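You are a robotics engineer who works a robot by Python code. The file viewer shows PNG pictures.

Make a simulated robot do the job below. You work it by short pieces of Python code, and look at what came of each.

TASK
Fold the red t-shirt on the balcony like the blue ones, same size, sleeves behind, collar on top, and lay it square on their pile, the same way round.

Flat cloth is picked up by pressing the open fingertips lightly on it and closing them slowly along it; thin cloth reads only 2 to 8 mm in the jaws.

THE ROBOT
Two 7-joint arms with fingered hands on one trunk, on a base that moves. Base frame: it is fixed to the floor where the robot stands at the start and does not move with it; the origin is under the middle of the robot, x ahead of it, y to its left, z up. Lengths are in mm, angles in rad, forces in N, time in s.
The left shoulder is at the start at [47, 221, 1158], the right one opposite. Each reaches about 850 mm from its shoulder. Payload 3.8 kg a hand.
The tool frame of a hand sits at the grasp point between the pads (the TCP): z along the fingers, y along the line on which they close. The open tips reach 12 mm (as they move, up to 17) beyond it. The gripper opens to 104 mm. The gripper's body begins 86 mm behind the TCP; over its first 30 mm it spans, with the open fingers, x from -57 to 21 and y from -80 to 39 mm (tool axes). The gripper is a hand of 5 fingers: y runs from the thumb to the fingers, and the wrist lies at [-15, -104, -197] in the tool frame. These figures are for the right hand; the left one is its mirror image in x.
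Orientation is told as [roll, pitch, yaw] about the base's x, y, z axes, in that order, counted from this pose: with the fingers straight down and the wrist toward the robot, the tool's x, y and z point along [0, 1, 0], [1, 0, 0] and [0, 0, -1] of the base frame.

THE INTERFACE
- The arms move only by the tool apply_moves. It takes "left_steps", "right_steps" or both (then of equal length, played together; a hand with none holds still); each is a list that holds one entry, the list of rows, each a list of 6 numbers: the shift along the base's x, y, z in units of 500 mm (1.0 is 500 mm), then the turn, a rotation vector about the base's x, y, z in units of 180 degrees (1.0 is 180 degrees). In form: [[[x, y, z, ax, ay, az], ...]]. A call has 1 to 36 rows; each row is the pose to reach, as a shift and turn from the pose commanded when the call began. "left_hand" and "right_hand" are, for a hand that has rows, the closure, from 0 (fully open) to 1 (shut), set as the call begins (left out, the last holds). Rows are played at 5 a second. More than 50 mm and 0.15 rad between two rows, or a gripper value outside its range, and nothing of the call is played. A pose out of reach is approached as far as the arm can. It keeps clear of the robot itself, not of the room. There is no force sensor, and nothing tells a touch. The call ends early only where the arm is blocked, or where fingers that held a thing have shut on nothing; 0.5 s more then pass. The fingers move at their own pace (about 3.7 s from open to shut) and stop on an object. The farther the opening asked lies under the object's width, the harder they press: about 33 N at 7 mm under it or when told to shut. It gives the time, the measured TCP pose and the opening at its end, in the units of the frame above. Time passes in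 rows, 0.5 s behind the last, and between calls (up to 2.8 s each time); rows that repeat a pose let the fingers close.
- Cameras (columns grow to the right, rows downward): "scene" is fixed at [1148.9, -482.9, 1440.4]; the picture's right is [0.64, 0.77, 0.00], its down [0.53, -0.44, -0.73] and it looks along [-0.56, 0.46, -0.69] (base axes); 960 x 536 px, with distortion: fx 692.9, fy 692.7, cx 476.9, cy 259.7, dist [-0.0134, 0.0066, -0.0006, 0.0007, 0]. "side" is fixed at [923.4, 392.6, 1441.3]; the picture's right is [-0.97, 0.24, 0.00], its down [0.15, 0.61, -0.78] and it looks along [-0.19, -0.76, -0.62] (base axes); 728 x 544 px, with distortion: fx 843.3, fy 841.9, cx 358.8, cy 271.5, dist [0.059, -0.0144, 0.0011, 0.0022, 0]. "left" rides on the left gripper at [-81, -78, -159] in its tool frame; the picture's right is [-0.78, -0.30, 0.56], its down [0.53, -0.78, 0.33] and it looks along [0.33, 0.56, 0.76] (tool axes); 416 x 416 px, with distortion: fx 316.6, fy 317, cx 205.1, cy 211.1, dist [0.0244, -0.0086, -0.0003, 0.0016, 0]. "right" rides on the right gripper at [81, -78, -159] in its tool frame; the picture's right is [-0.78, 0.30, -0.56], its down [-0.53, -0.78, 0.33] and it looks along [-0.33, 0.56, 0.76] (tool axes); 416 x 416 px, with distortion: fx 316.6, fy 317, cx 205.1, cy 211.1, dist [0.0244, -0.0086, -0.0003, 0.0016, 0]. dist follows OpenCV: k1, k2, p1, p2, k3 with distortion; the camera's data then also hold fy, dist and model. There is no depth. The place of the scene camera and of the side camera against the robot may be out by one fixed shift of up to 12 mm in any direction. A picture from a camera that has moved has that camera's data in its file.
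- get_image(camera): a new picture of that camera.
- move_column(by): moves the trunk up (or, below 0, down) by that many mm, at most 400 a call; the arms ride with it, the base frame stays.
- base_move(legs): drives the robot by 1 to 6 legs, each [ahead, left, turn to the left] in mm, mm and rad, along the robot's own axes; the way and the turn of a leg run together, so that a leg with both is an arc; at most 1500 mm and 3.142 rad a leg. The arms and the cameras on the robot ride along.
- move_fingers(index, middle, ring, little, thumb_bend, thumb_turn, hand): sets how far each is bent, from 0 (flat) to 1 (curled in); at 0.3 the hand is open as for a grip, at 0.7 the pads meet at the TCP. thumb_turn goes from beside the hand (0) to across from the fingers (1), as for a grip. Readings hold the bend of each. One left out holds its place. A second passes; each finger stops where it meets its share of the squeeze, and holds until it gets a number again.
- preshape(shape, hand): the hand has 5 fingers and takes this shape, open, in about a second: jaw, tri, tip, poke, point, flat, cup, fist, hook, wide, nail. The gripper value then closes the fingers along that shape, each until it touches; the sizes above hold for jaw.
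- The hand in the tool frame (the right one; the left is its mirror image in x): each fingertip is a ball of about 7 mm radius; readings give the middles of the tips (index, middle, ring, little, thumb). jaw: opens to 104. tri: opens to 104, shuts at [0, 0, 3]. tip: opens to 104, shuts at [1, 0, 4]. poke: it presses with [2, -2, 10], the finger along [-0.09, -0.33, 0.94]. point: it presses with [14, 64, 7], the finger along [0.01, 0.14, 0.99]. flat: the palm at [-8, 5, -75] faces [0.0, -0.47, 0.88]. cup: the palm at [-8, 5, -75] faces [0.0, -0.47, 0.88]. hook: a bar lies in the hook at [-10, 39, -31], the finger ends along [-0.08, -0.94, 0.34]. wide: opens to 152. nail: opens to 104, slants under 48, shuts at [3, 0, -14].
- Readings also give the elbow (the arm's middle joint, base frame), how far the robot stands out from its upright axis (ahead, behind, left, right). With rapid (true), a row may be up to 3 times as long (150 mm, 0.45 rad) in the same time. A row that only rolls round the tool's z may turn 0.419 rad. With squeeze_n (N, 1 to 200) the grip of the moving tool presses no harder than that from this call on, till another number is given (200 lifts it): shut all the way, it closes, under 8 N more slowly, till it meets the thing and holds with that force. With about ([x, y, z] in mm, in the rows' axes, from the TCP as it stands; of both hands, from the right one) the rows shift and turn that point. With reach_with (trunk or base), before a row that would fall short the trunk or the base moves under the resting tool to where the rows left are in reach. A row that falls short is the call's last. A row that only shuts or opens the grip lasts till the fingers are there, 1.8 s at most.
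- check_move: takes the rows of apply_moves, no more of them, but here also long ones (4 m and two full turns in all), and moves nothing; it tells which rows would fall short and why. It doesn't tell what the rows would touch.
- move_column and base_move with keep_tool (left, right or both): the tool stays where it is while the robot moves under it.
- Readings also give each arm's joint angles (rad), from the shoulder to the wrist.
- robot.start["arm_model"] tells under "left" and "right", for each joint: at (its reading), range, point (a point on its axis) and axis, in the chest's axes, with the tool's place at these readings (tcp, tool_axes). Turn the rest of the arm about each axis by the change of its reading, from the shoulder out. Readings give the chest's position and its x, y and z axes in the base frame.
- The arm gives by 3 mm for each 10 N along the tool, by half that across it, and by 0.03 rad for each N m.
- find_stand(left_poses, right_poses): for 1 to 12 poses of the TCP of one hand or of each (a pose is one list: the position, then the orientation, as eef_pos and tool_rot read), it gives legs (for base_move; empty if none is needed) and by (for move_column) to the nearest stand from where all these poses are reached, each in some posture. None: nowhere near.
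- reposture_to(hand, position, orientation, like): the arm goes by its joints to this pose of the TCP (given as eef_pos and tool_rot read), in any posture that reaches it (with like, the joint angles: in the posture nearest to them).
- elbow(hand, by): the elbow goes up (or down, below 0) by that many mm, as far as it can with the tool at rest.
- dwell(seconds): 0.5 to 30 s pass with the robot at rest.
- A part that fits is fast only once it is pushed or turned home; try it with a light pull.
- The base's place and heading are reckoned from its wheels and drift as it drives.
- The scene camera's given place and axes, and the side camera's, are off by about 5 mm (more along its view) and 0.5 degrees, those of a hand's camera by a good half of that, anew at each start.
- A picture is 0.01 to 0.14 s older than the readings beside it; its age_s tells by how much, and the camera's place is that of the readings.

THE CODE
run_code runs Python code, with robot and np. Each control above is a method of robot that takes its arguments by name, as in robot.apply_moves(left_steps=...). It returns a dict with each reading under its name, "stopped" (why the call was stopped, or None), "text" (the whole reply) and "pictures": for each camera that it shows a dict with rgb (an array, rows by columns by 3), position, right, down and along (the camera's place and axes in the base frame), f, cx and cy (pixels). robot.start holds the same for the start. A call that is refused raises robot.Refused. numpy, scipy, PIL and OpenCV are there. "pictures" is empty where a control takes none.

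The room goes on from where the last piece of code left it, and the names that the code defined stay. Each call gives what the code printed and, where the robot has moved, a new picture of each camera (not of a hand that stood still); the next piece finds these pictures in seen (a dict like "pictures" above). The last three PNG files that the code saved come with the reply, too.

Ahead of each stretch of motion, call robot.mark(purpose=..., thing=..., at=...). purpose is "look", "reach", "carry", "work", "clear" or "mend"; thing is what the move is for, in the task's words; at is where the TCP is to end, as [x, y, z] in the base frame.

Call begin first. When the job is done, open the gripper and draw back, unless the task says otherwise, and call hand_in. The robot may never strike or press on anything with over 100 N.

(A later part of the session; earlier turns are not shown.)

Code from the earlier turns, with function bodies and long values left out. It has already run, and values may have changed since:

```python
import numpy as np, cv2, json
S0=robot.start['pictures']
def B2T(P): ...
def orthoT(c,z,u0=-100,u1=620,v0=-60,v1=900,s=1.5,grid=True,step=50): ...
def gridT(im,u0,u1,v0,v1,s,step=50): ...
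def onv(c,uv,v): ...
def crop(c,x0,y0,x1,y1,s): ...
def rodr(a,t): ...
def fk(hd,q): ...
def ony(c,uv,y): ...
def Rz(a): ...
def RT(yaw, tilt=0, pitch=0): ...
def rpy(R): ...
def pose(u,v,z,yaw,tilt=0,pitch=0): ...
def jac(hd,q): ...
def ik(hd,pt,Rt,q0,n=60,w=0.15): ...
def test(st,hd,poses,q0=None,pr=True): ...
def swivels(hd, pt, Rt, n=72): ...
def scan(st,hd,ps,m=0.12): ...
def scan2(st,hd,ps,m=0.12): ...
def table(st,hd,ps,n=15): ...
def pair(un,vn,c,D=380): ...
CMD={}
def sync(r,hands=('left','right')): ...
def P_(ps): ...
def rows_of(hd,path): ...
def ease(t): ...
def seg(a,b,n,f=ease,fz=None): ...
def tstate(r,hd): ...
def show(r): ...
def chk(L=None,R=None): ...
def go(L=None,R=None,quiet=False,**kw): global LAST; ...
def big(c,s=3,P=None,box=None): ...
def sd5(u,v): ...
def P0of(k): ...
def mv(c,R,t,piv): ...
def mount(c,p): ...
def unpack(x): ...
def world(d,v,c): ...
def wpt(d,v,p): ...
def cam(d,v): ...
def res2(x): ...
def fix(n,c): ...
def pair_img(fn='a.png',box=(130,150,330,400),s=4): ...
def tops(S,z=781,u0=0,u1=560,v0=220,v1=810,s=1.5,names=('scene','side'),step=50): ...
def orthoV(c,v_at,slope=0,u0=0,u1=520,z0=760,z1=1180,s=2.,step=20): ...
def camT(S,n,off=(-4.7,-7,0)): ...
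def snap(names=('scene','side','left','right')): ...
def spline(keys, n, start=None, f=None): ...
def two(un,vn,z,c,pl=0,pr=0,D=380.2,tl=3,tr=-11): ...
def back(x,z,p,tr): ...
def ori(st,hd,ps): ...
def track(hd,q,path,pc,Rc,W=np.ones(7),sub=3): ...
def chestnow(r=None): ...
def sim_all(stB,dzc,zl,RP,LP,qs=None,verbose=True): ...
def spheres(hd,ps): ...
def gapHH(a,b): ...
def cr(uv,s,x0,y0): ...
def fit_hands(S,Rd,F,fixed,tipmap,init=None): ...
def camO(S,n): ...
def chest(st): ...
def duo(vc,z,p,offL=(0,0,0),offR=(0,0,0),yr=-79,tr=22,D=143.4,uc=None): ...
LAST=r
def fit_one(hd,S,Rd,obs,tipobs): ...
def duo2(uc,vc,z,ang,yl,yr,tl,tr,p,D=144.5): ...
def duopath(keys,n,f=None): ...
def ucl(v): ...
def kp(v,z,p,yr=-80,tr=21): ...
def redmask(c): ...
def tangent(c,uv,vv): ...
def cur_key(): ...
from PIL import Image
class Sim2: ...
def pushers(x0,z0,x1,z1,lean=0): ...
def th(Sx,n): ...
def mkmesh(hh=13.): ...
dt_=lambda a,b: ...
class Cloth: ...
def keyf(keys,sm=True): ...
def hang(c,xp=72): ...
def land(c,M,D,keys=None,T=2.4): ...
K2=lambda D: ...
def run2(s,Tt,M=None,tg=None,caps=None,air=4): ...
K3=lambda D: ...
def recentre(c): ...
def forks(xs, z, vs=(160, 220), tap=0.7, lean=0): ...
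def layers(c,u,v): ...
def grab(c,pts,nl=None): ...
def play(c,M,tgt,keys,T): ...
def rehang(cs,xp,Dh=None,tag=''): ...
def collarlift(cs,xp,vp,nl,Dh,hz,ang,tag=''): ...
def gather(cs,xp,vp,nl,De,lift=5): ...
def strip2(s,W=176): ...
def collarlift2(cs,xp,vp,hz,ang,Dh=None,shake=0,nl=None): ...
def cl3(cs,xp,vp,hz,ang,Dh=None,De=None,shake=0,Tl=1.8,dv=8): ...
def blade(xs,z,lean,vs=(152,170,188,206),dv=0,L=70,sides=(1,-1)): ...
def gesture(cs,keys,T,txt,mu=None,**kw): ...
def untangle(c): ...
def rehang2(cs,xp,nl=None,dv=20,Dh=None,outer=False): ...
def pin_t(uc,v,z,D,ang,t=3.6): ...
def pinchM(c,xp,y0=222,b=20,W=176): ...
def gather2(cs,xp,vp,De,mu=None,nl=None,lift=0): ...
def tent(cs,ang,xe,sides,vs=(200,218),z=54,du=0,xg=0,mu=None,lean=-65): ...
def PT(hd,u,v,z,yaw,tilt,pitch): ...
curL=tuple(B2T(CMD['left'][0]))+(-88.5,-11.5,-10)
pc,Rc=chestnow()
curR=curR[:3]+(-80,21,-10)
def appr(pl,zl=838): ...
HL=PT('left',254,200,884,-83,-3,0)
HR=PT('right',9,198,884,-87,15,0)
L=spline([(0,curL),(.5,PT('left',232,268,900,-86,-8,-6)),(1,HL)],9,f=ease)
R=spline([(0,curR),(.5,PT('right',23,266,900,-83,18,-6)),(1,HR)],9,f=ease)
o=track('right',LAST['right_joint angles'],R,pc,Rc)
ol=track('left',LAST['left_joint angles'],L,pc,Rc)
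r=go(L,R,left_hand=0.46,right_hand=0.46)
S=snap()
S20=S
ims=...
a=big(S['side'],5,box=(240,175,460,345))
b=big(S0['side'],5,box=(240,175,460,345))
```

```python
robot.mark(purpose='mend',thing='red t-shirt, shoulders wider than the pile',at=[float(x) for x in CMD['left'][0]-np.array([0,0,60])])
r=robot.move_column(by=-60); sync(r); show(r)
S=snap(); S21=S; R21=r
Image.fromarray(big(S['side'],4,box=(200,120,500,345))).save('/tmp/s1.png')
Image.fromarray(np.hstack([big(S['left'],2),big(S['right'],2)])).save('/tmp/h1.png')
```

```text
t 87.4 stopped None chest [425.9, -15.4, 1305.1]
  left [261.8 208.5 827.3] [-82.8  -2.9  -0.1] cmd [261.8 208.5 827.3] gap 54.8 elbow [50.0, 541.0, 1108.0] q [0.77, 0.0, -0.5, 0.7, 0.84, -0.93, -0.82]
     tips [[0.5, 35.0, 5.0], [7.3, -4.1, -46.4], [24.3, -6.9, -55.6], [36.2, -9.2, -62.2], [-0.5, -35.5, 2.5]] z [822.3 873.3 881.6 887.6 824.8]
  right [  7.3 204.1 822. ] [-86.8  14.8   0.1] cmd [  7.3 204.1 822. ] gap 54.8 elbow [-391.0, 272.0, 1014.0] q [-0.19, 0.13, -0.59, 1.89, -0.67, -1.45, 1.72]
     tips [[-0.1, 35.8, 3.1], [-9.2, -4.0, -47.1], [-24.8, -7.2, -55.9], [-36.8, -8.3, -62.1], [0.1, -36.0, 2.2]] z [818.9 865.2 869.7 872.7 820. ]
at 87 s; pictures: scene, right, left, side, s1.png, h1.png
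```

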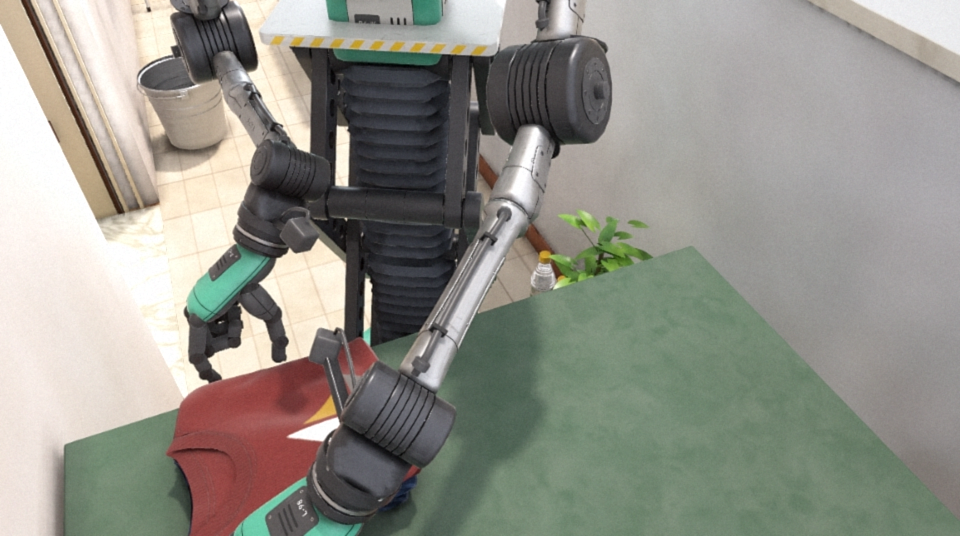

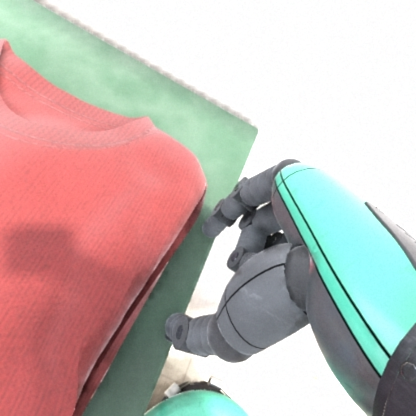

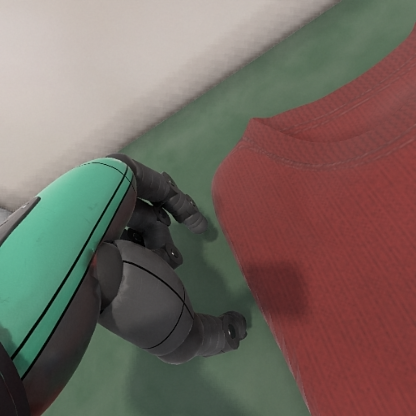

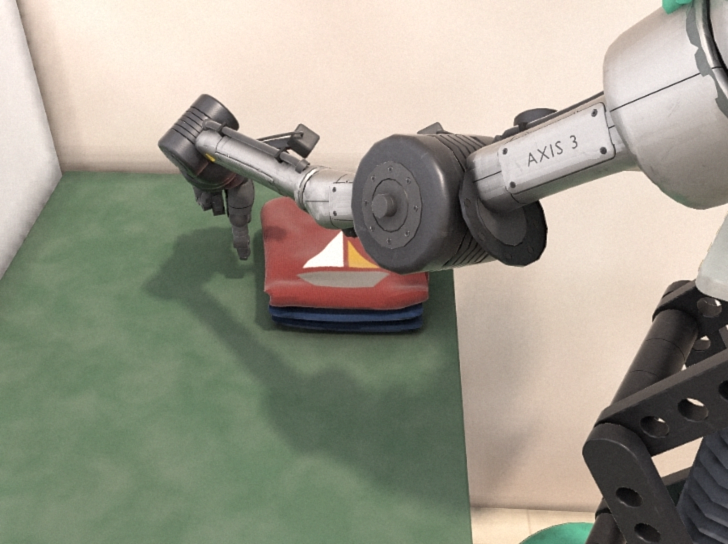

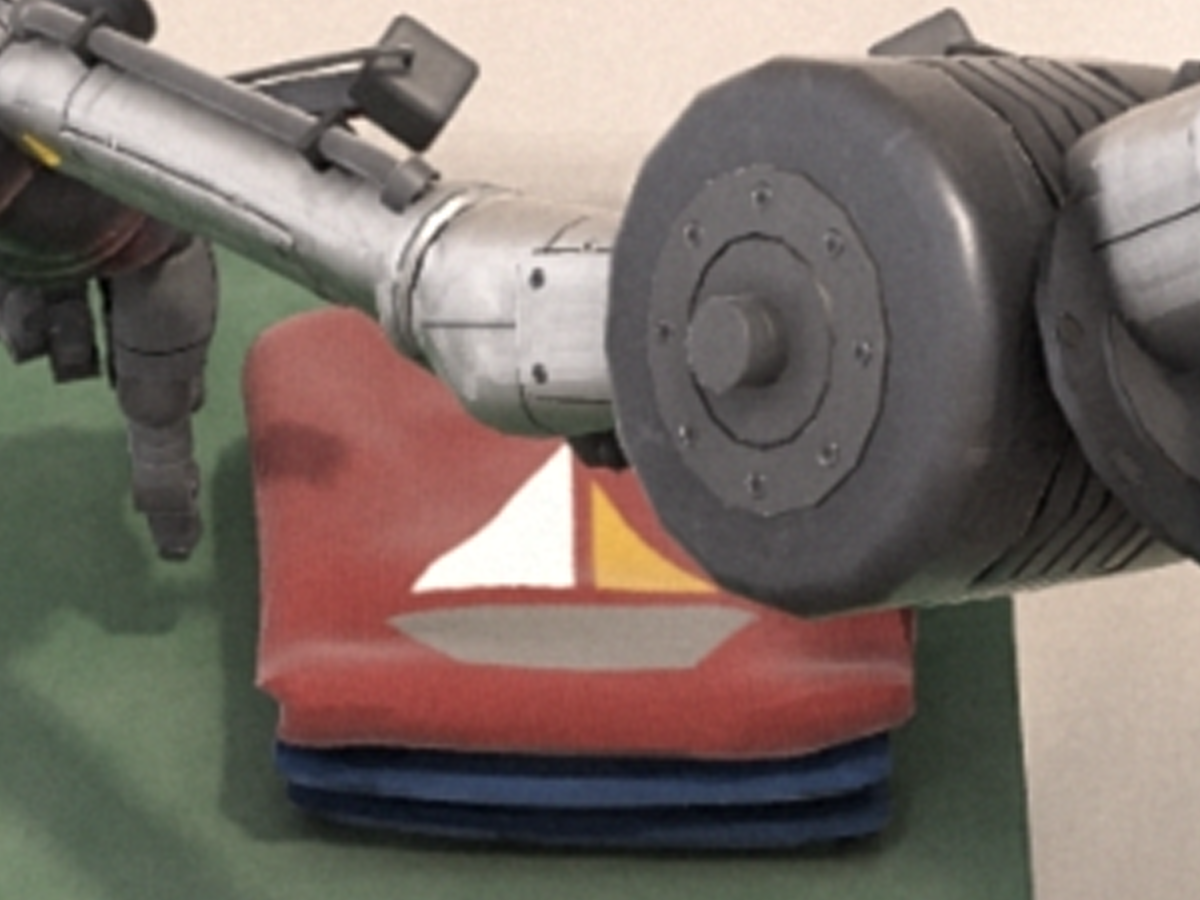

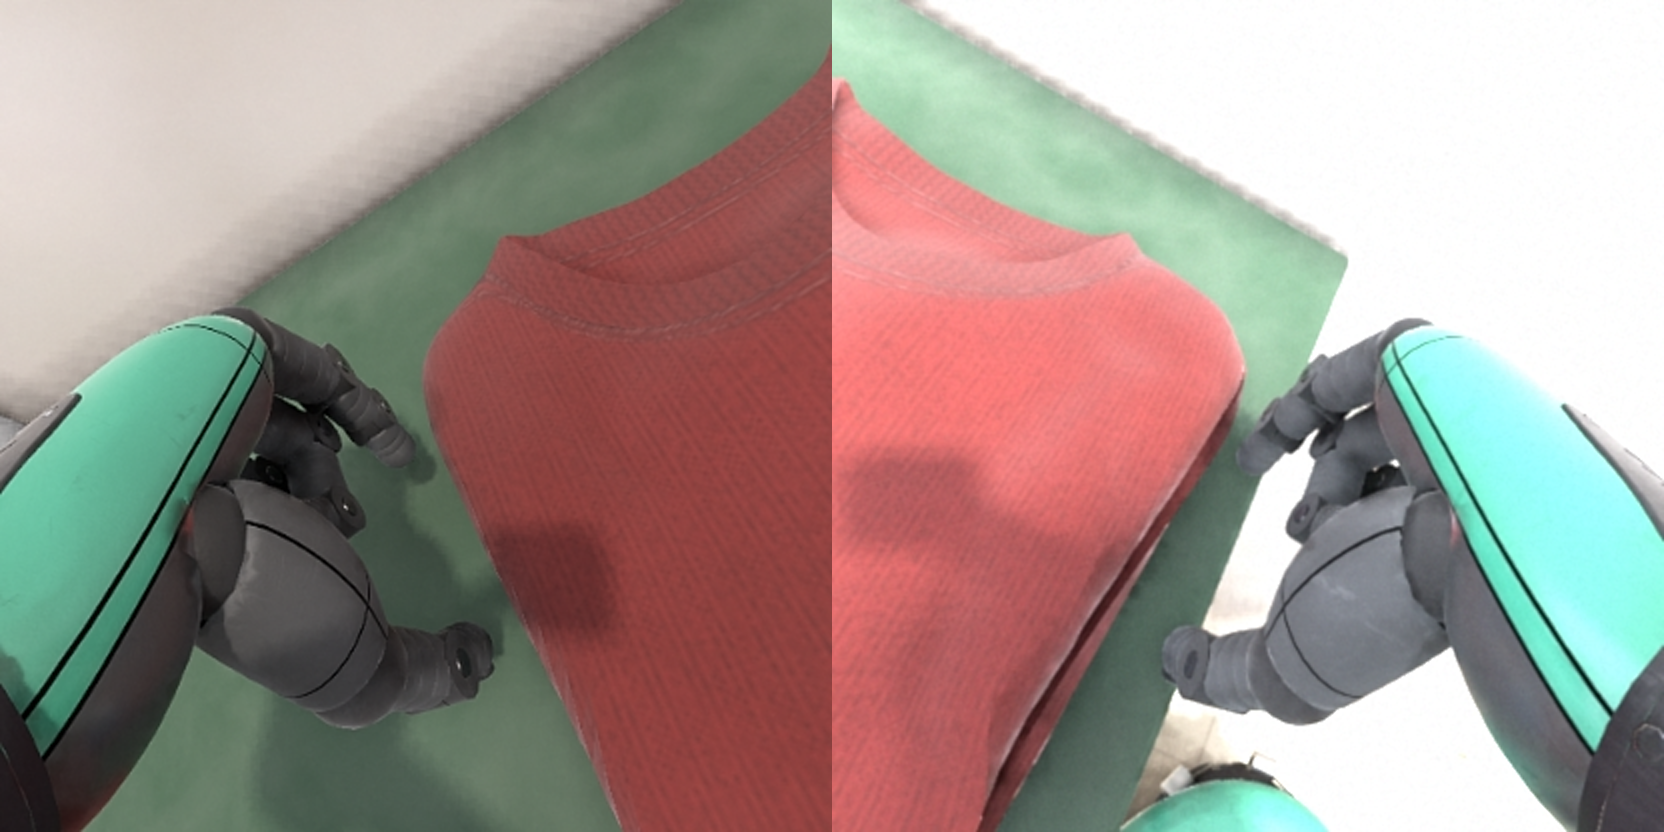

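```python
def curpose(hd):
    p,e=tstate(LAST,hd); return tuple(B2T(CMD[hd][0]))+tuple(e)
cl,crr=curpose('left'),curpose('right'); print(np.round(cl,1),np.round(crr,1))
EL=PT('left',215,201,831,-91,-4,1); ER=PT('right',48,199,828.5,-84,15,0)
L=spline([(0,cl),(.5,PT('left',234,201,828.5,-86,-3,.5)),(1,EL)],11,f=ease)
R=spline([(0,crr),(.5,PT('right',28,199,824,-86,15,0)),(1,ER)],11,f=ease)
print(min(gapHH(a,b) for a,b in zip(L,R)))
rr=robot.check_move(left_steps=rows_of('left',L),right_steps=rows_of('right',R)); print(rr['text'])
assert 'every row' in rr['text']
robot.mark(purpose='mend',thing='red t-shirt, tuck the sides in',at=[float(x) for x in L[-1][0]])
r=go(L,R)
S=snap(); S22=S; R22=r
Image.fromarray(big(S['side'],4,box=(200,120,500,345))).save('/tmp/s1.png')
Image.fromarray(np.hstack([big(S['left'],2),big(S['right'],2)])).save('/tmp/h1.png')
```

```text
[261.8 208.5 827.3 -82.8  -2.9   0. ] [  7.3 204.1 822.  -86.9  15.1  -0.1]
30.98579513466001
every row is in reach
left fingertips at the last pose, as now bent (base frame): [[813.0, -459.0, 826.0], [836.0, -426.0, 877.0], [853.0, -429.0, 883.0], [865.0, -431.0, 890.0], [835.0, -391.0, 828.0]]
right fingertips at the last pose, as now bent (base frame): [[649.0, -413.0, 820.0], [635.0, -370.0, 867.0], [618.0, -364.0, 872.0], [606.0, -360.0, 874.0], [662.0, -343.0, 821.0]]
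t 90.0 stopped None chest [425.4, -15.8, 1305.5]
  left [223.3 207.5 831.9] [-90.9  -4.    0.8] cmd [223.1 208.4 832. ] gap 57.0 elbow [41.0, 551.0, 1096.0] q [0.71, 0.02, -0.53, 0.83, 0.86, -1.04, -0.85]
     tips [[-1.7, 35.2, 4.3], [7.3, -4.1, -46.4], [24.3, -6.9, -55.6], [36.2, -9.2, -62.2], [-0.5, -35.5, 2.5]] z [827.2 877.7 885.8 891.5 829.9]
  right [ 46.3 204.  825. ] [-84.5  15.3  -0.2] cmd [ 47.  204.4 825.5] gap 57.8 elbow [-350.0, 225.0, 1015.0] q [0.02, 0.21, -0.73, 1.79, -0.53, -1.52, 1.81]
     tips [[0.8, 35.3, 3.9], [-9.2, -4.0, -47.1], [-24.8, -7.2, -55.9], [-36.8, -8.3, -62.1], [0.1, -36.0, 2.2]] z [821.6 868.  872.4 875.2 822.8]
at 90 s; pictures: scene, right, left, side, s1.png, h1.png
```

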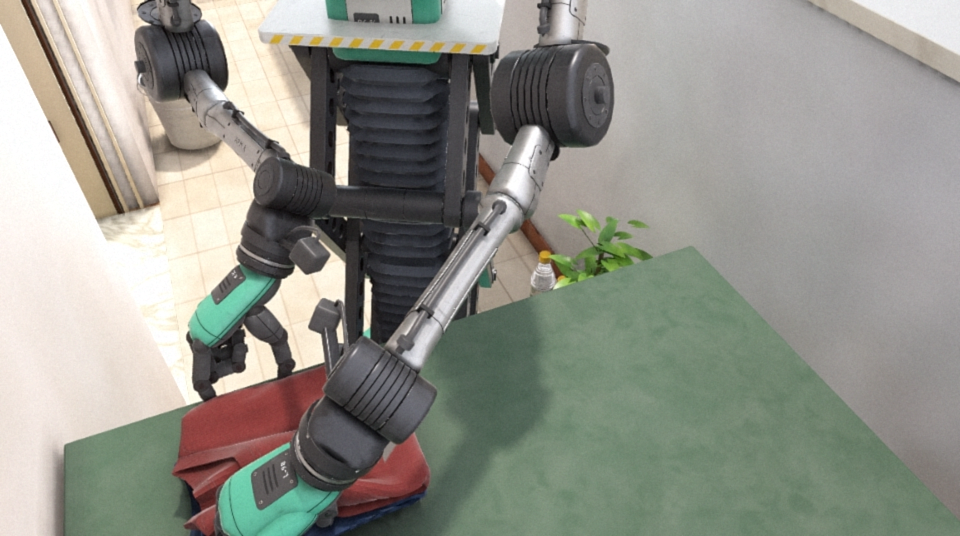

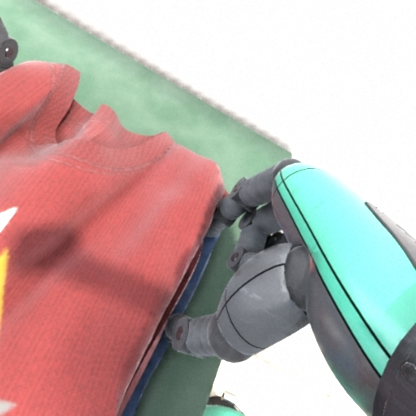

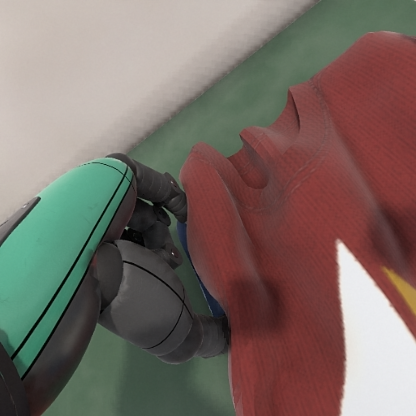

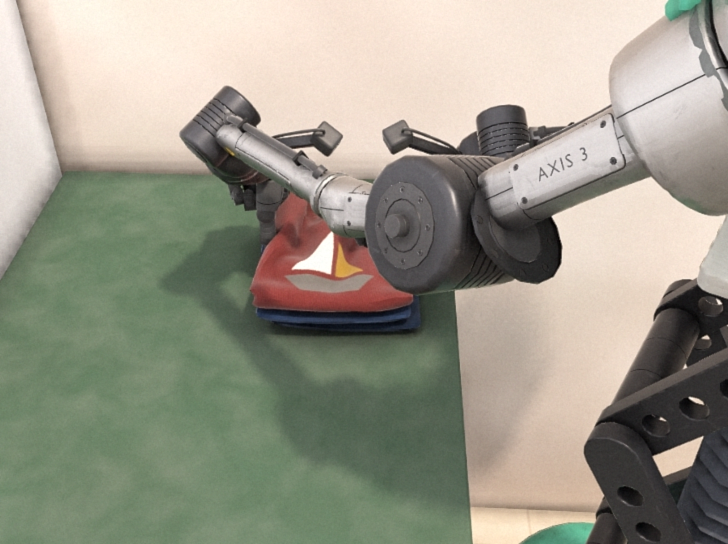

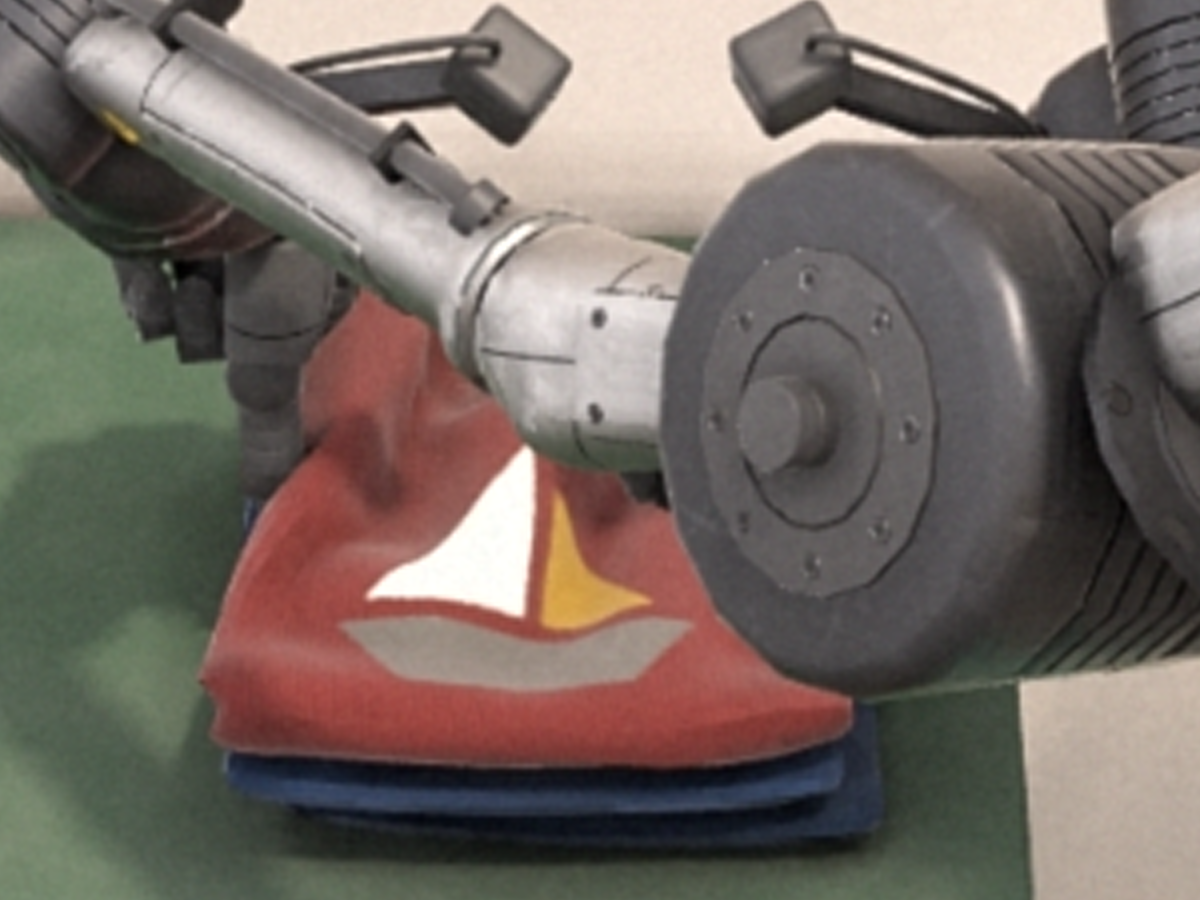

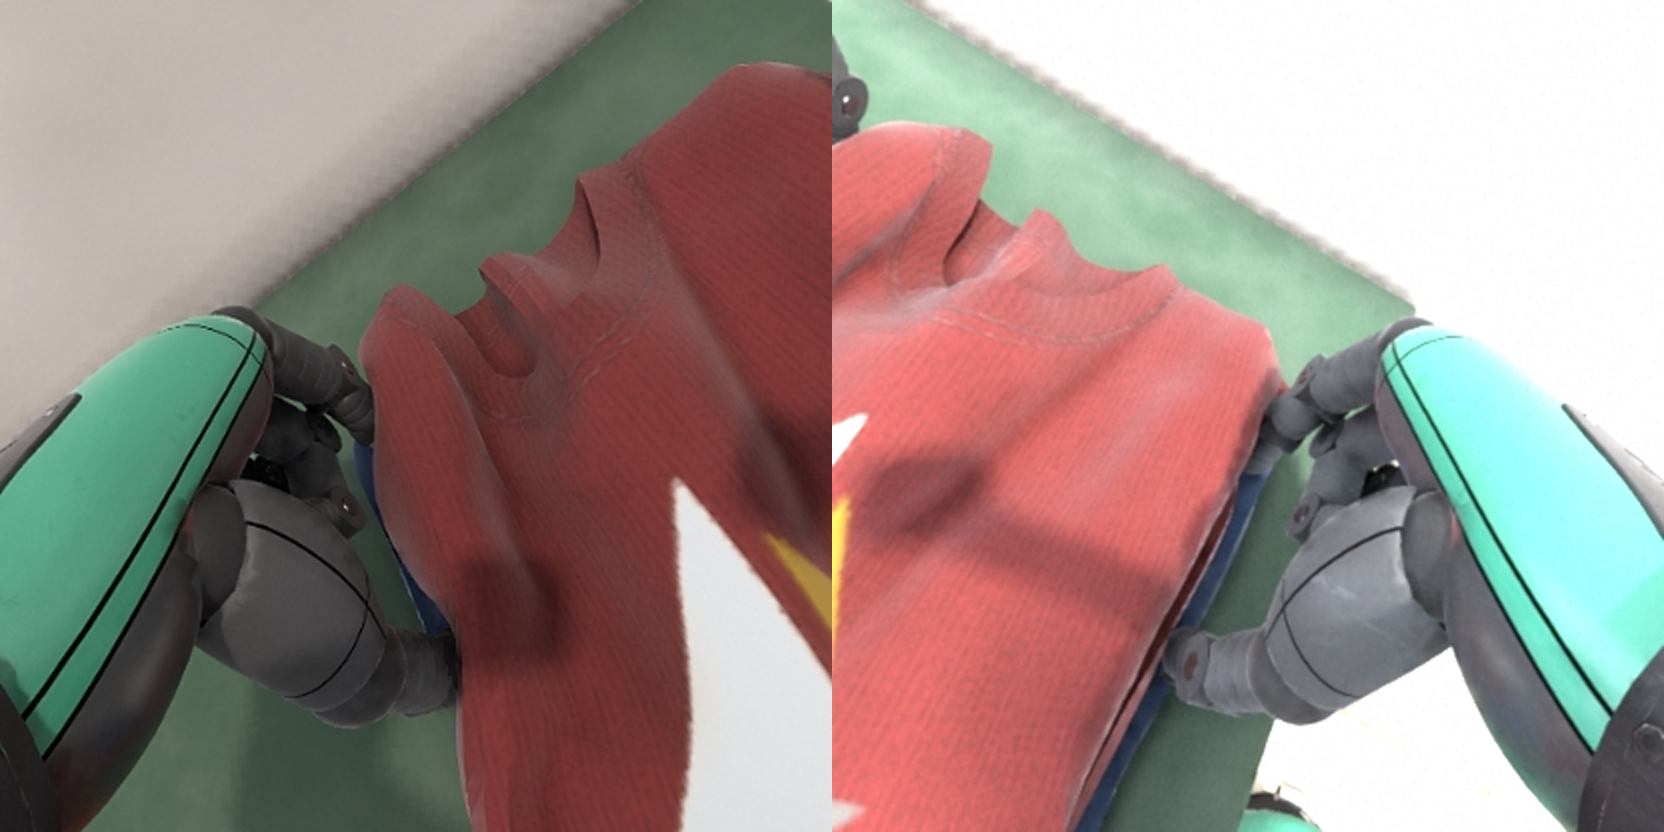

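```python
ims=[orthoT(camO(S,n) if n in('left','right') else fix(n,S[n]),z,-10,290,60,380,s=2,step=25) for n,z in [('scene',812),('left',812),('right',812)]]
Image.fromarray(np.hstack(ims)).save('/tmp/o1.png')
Image.fromarray(np.hstack([big(S['right'],5,box=(110,170,270,416)),big(S['left'],5,box=(146,170,306,416))])).save('/tmp/s2.png')
Image.fromarray(np.vstack([big(Sx['side'],7,box=(240,285,440,345)) for Sx in(S0,S20,S21,S22)])).save('/tmp/s3.png')
```

```text
at 90 s; pictures: o1.png, s2.png, s3.png
```

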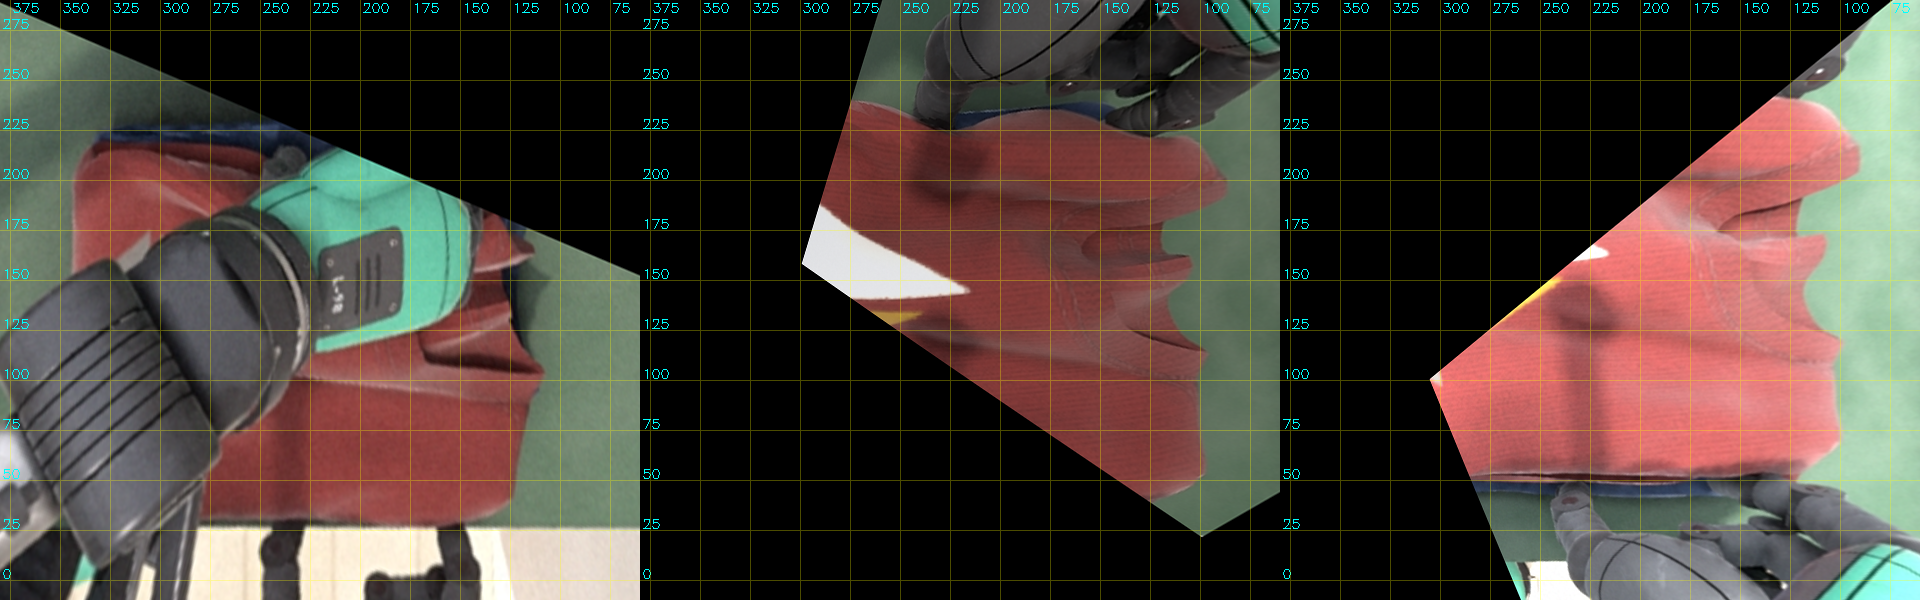

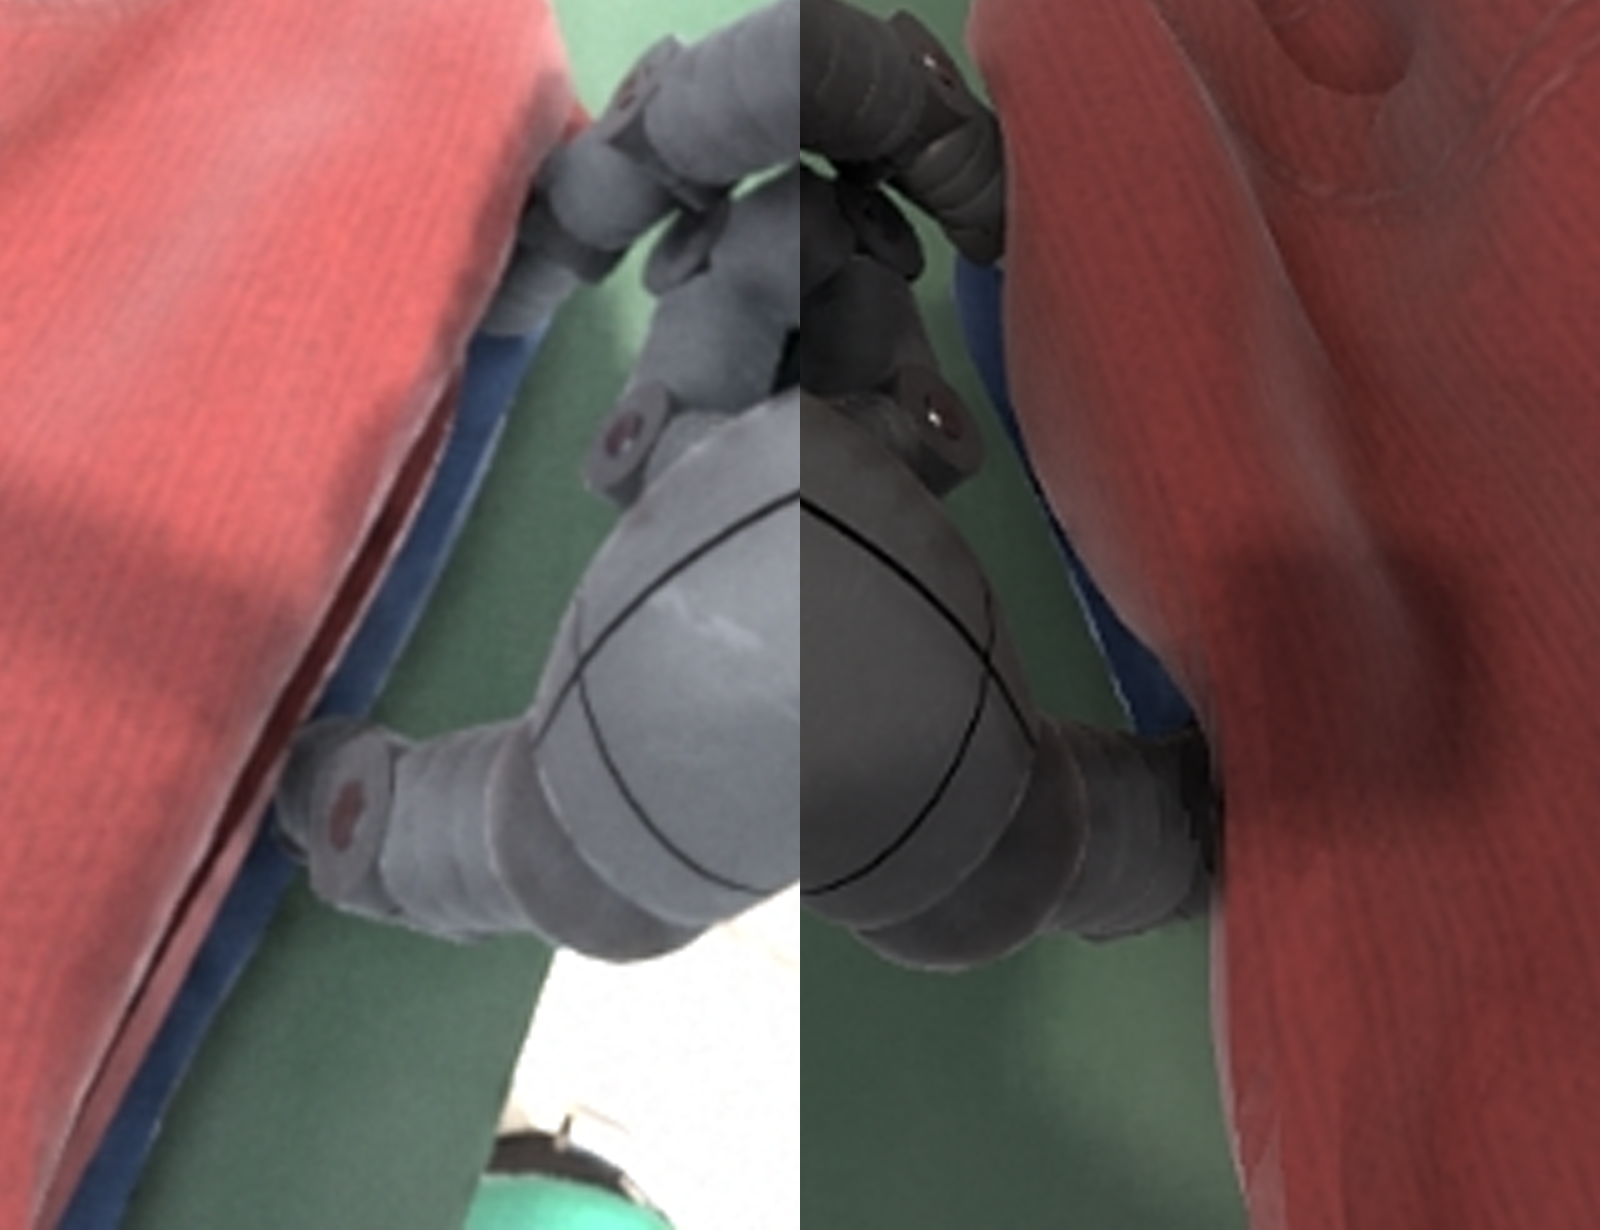

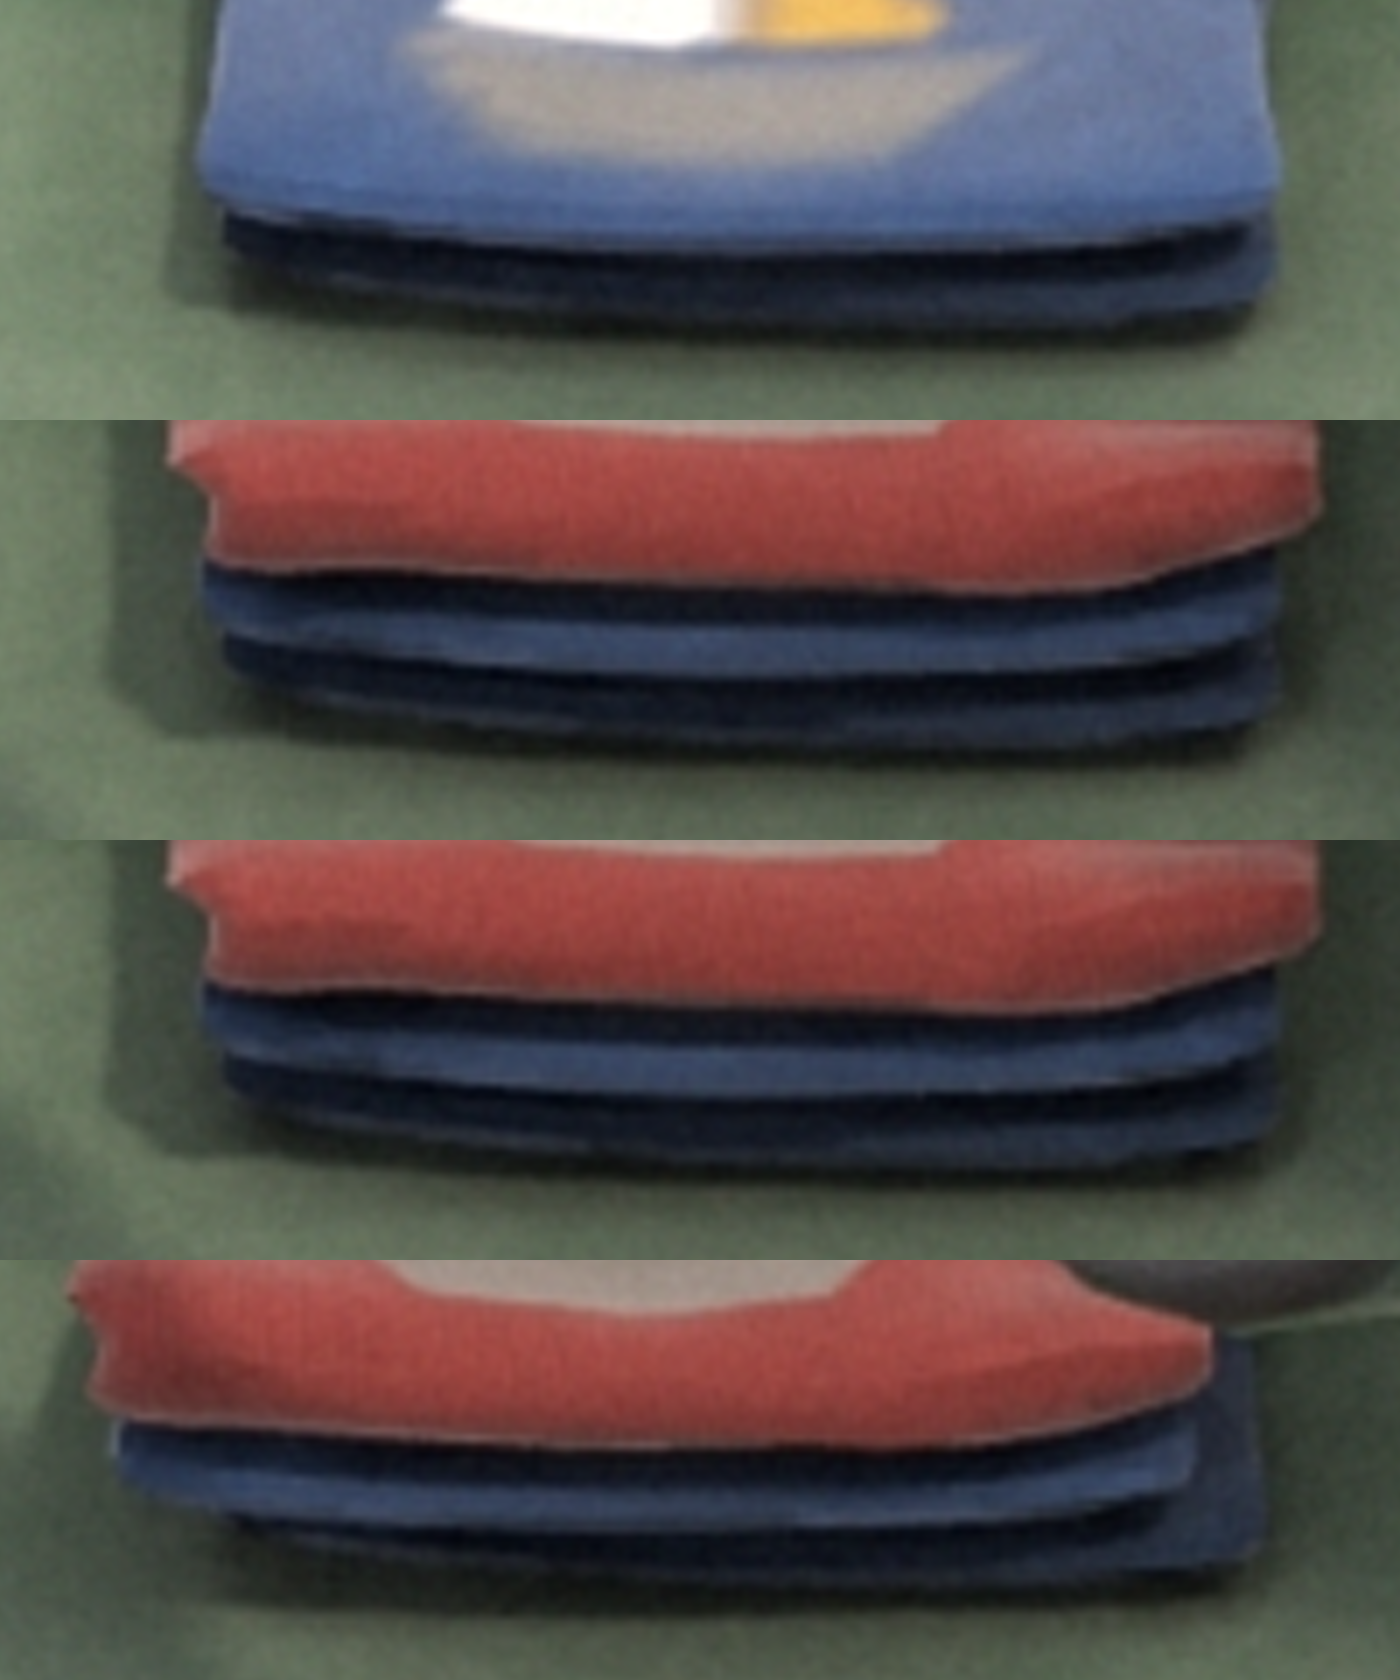

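```python
L=spline([(0,EL),(.3,PT('left',224,201,833,-89,-4,1)),(.8,PT('left',244,201,832,-87.5,-3,1)),(1,PT('left',249,201,827,-87.5,-3,1))],10,f=ease)
R=spline([(0,ER),(.4,PT('right',36,199,829,-85,15,0)),(1,PT('right',16,199,834,-87,15,0))],10,f=ease)
rr=robot.check_move(left_steps=rows_of('left',L),right_steps=rows_of('right',R)); assert 'every row' in rr['text']
robot.mark(purpose='mend',thing='top blue t-shirt, slid 13 mm',at=[float(x) for x in L[-1][0]])
r=go(L,R)
S=snap(); S23=S; R23=r
def views(S,z=834):
    Image.fromarray(np.hstack([orthoT(camO(S,n) if n in('left','right') else fix(n,S[n]),z,-10,290,60,380,s=2,step=25) for n in ['scene','left','right']])).save('/tmp/o1.png')
    Image.fromarray(big(S['side'],4,box=(200,120,500,345))).save('/tmp/s1.png')
    Image.fromarray(np.hstack([big(S['left'],2),big(S['right'],2)])).save('/tmp/h1.png')
views(S)
```

```text
t 92.4 stopped None chest [425.8, -16.0, 1305.6]
  left [256.7 207.6 826.5] [-87.8  -3.3   1. ] cmd [257.1 208.4 828. ] gap 57.0 elbow [54.0, 530.0, 1120.0] q [0.82, -0.02, -0.5, 0.61, 0.88, -0.97, -0.93]
     tips [[1.8, 34.7, 4.2], [7.3, -4.1, -46.4], [24.3, -6.9, -55.6], [36.2, -9.2, -62.2], [-0.5, -35.5, 2.5]] z [821.6 872.5 880.7 886.7 824.7]
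  right [ 15.2 204.  830.3] [-87.1  15.2  -0.1] cmd [ 15.  204.4 831. ] gap 57.0 elbow [-376.0, 227.0, 1016.0] q [-0.07, 0.25, -0.72, 1.89, -0.56, -1.56, 1.83]
     tips [[0.8, 35.3, 3.9], [-9.2, -4.0, -47.1], [-24.8, -7.2, -55.9], [-36.8, -8.3, -62.1], [0.1, -36.0, 2.2]] z [826.8 873.3 877.7 880.6 828.1]
at 92 s; pictures: scene, right, left, side, o1.png, s1.png, h1.png
```

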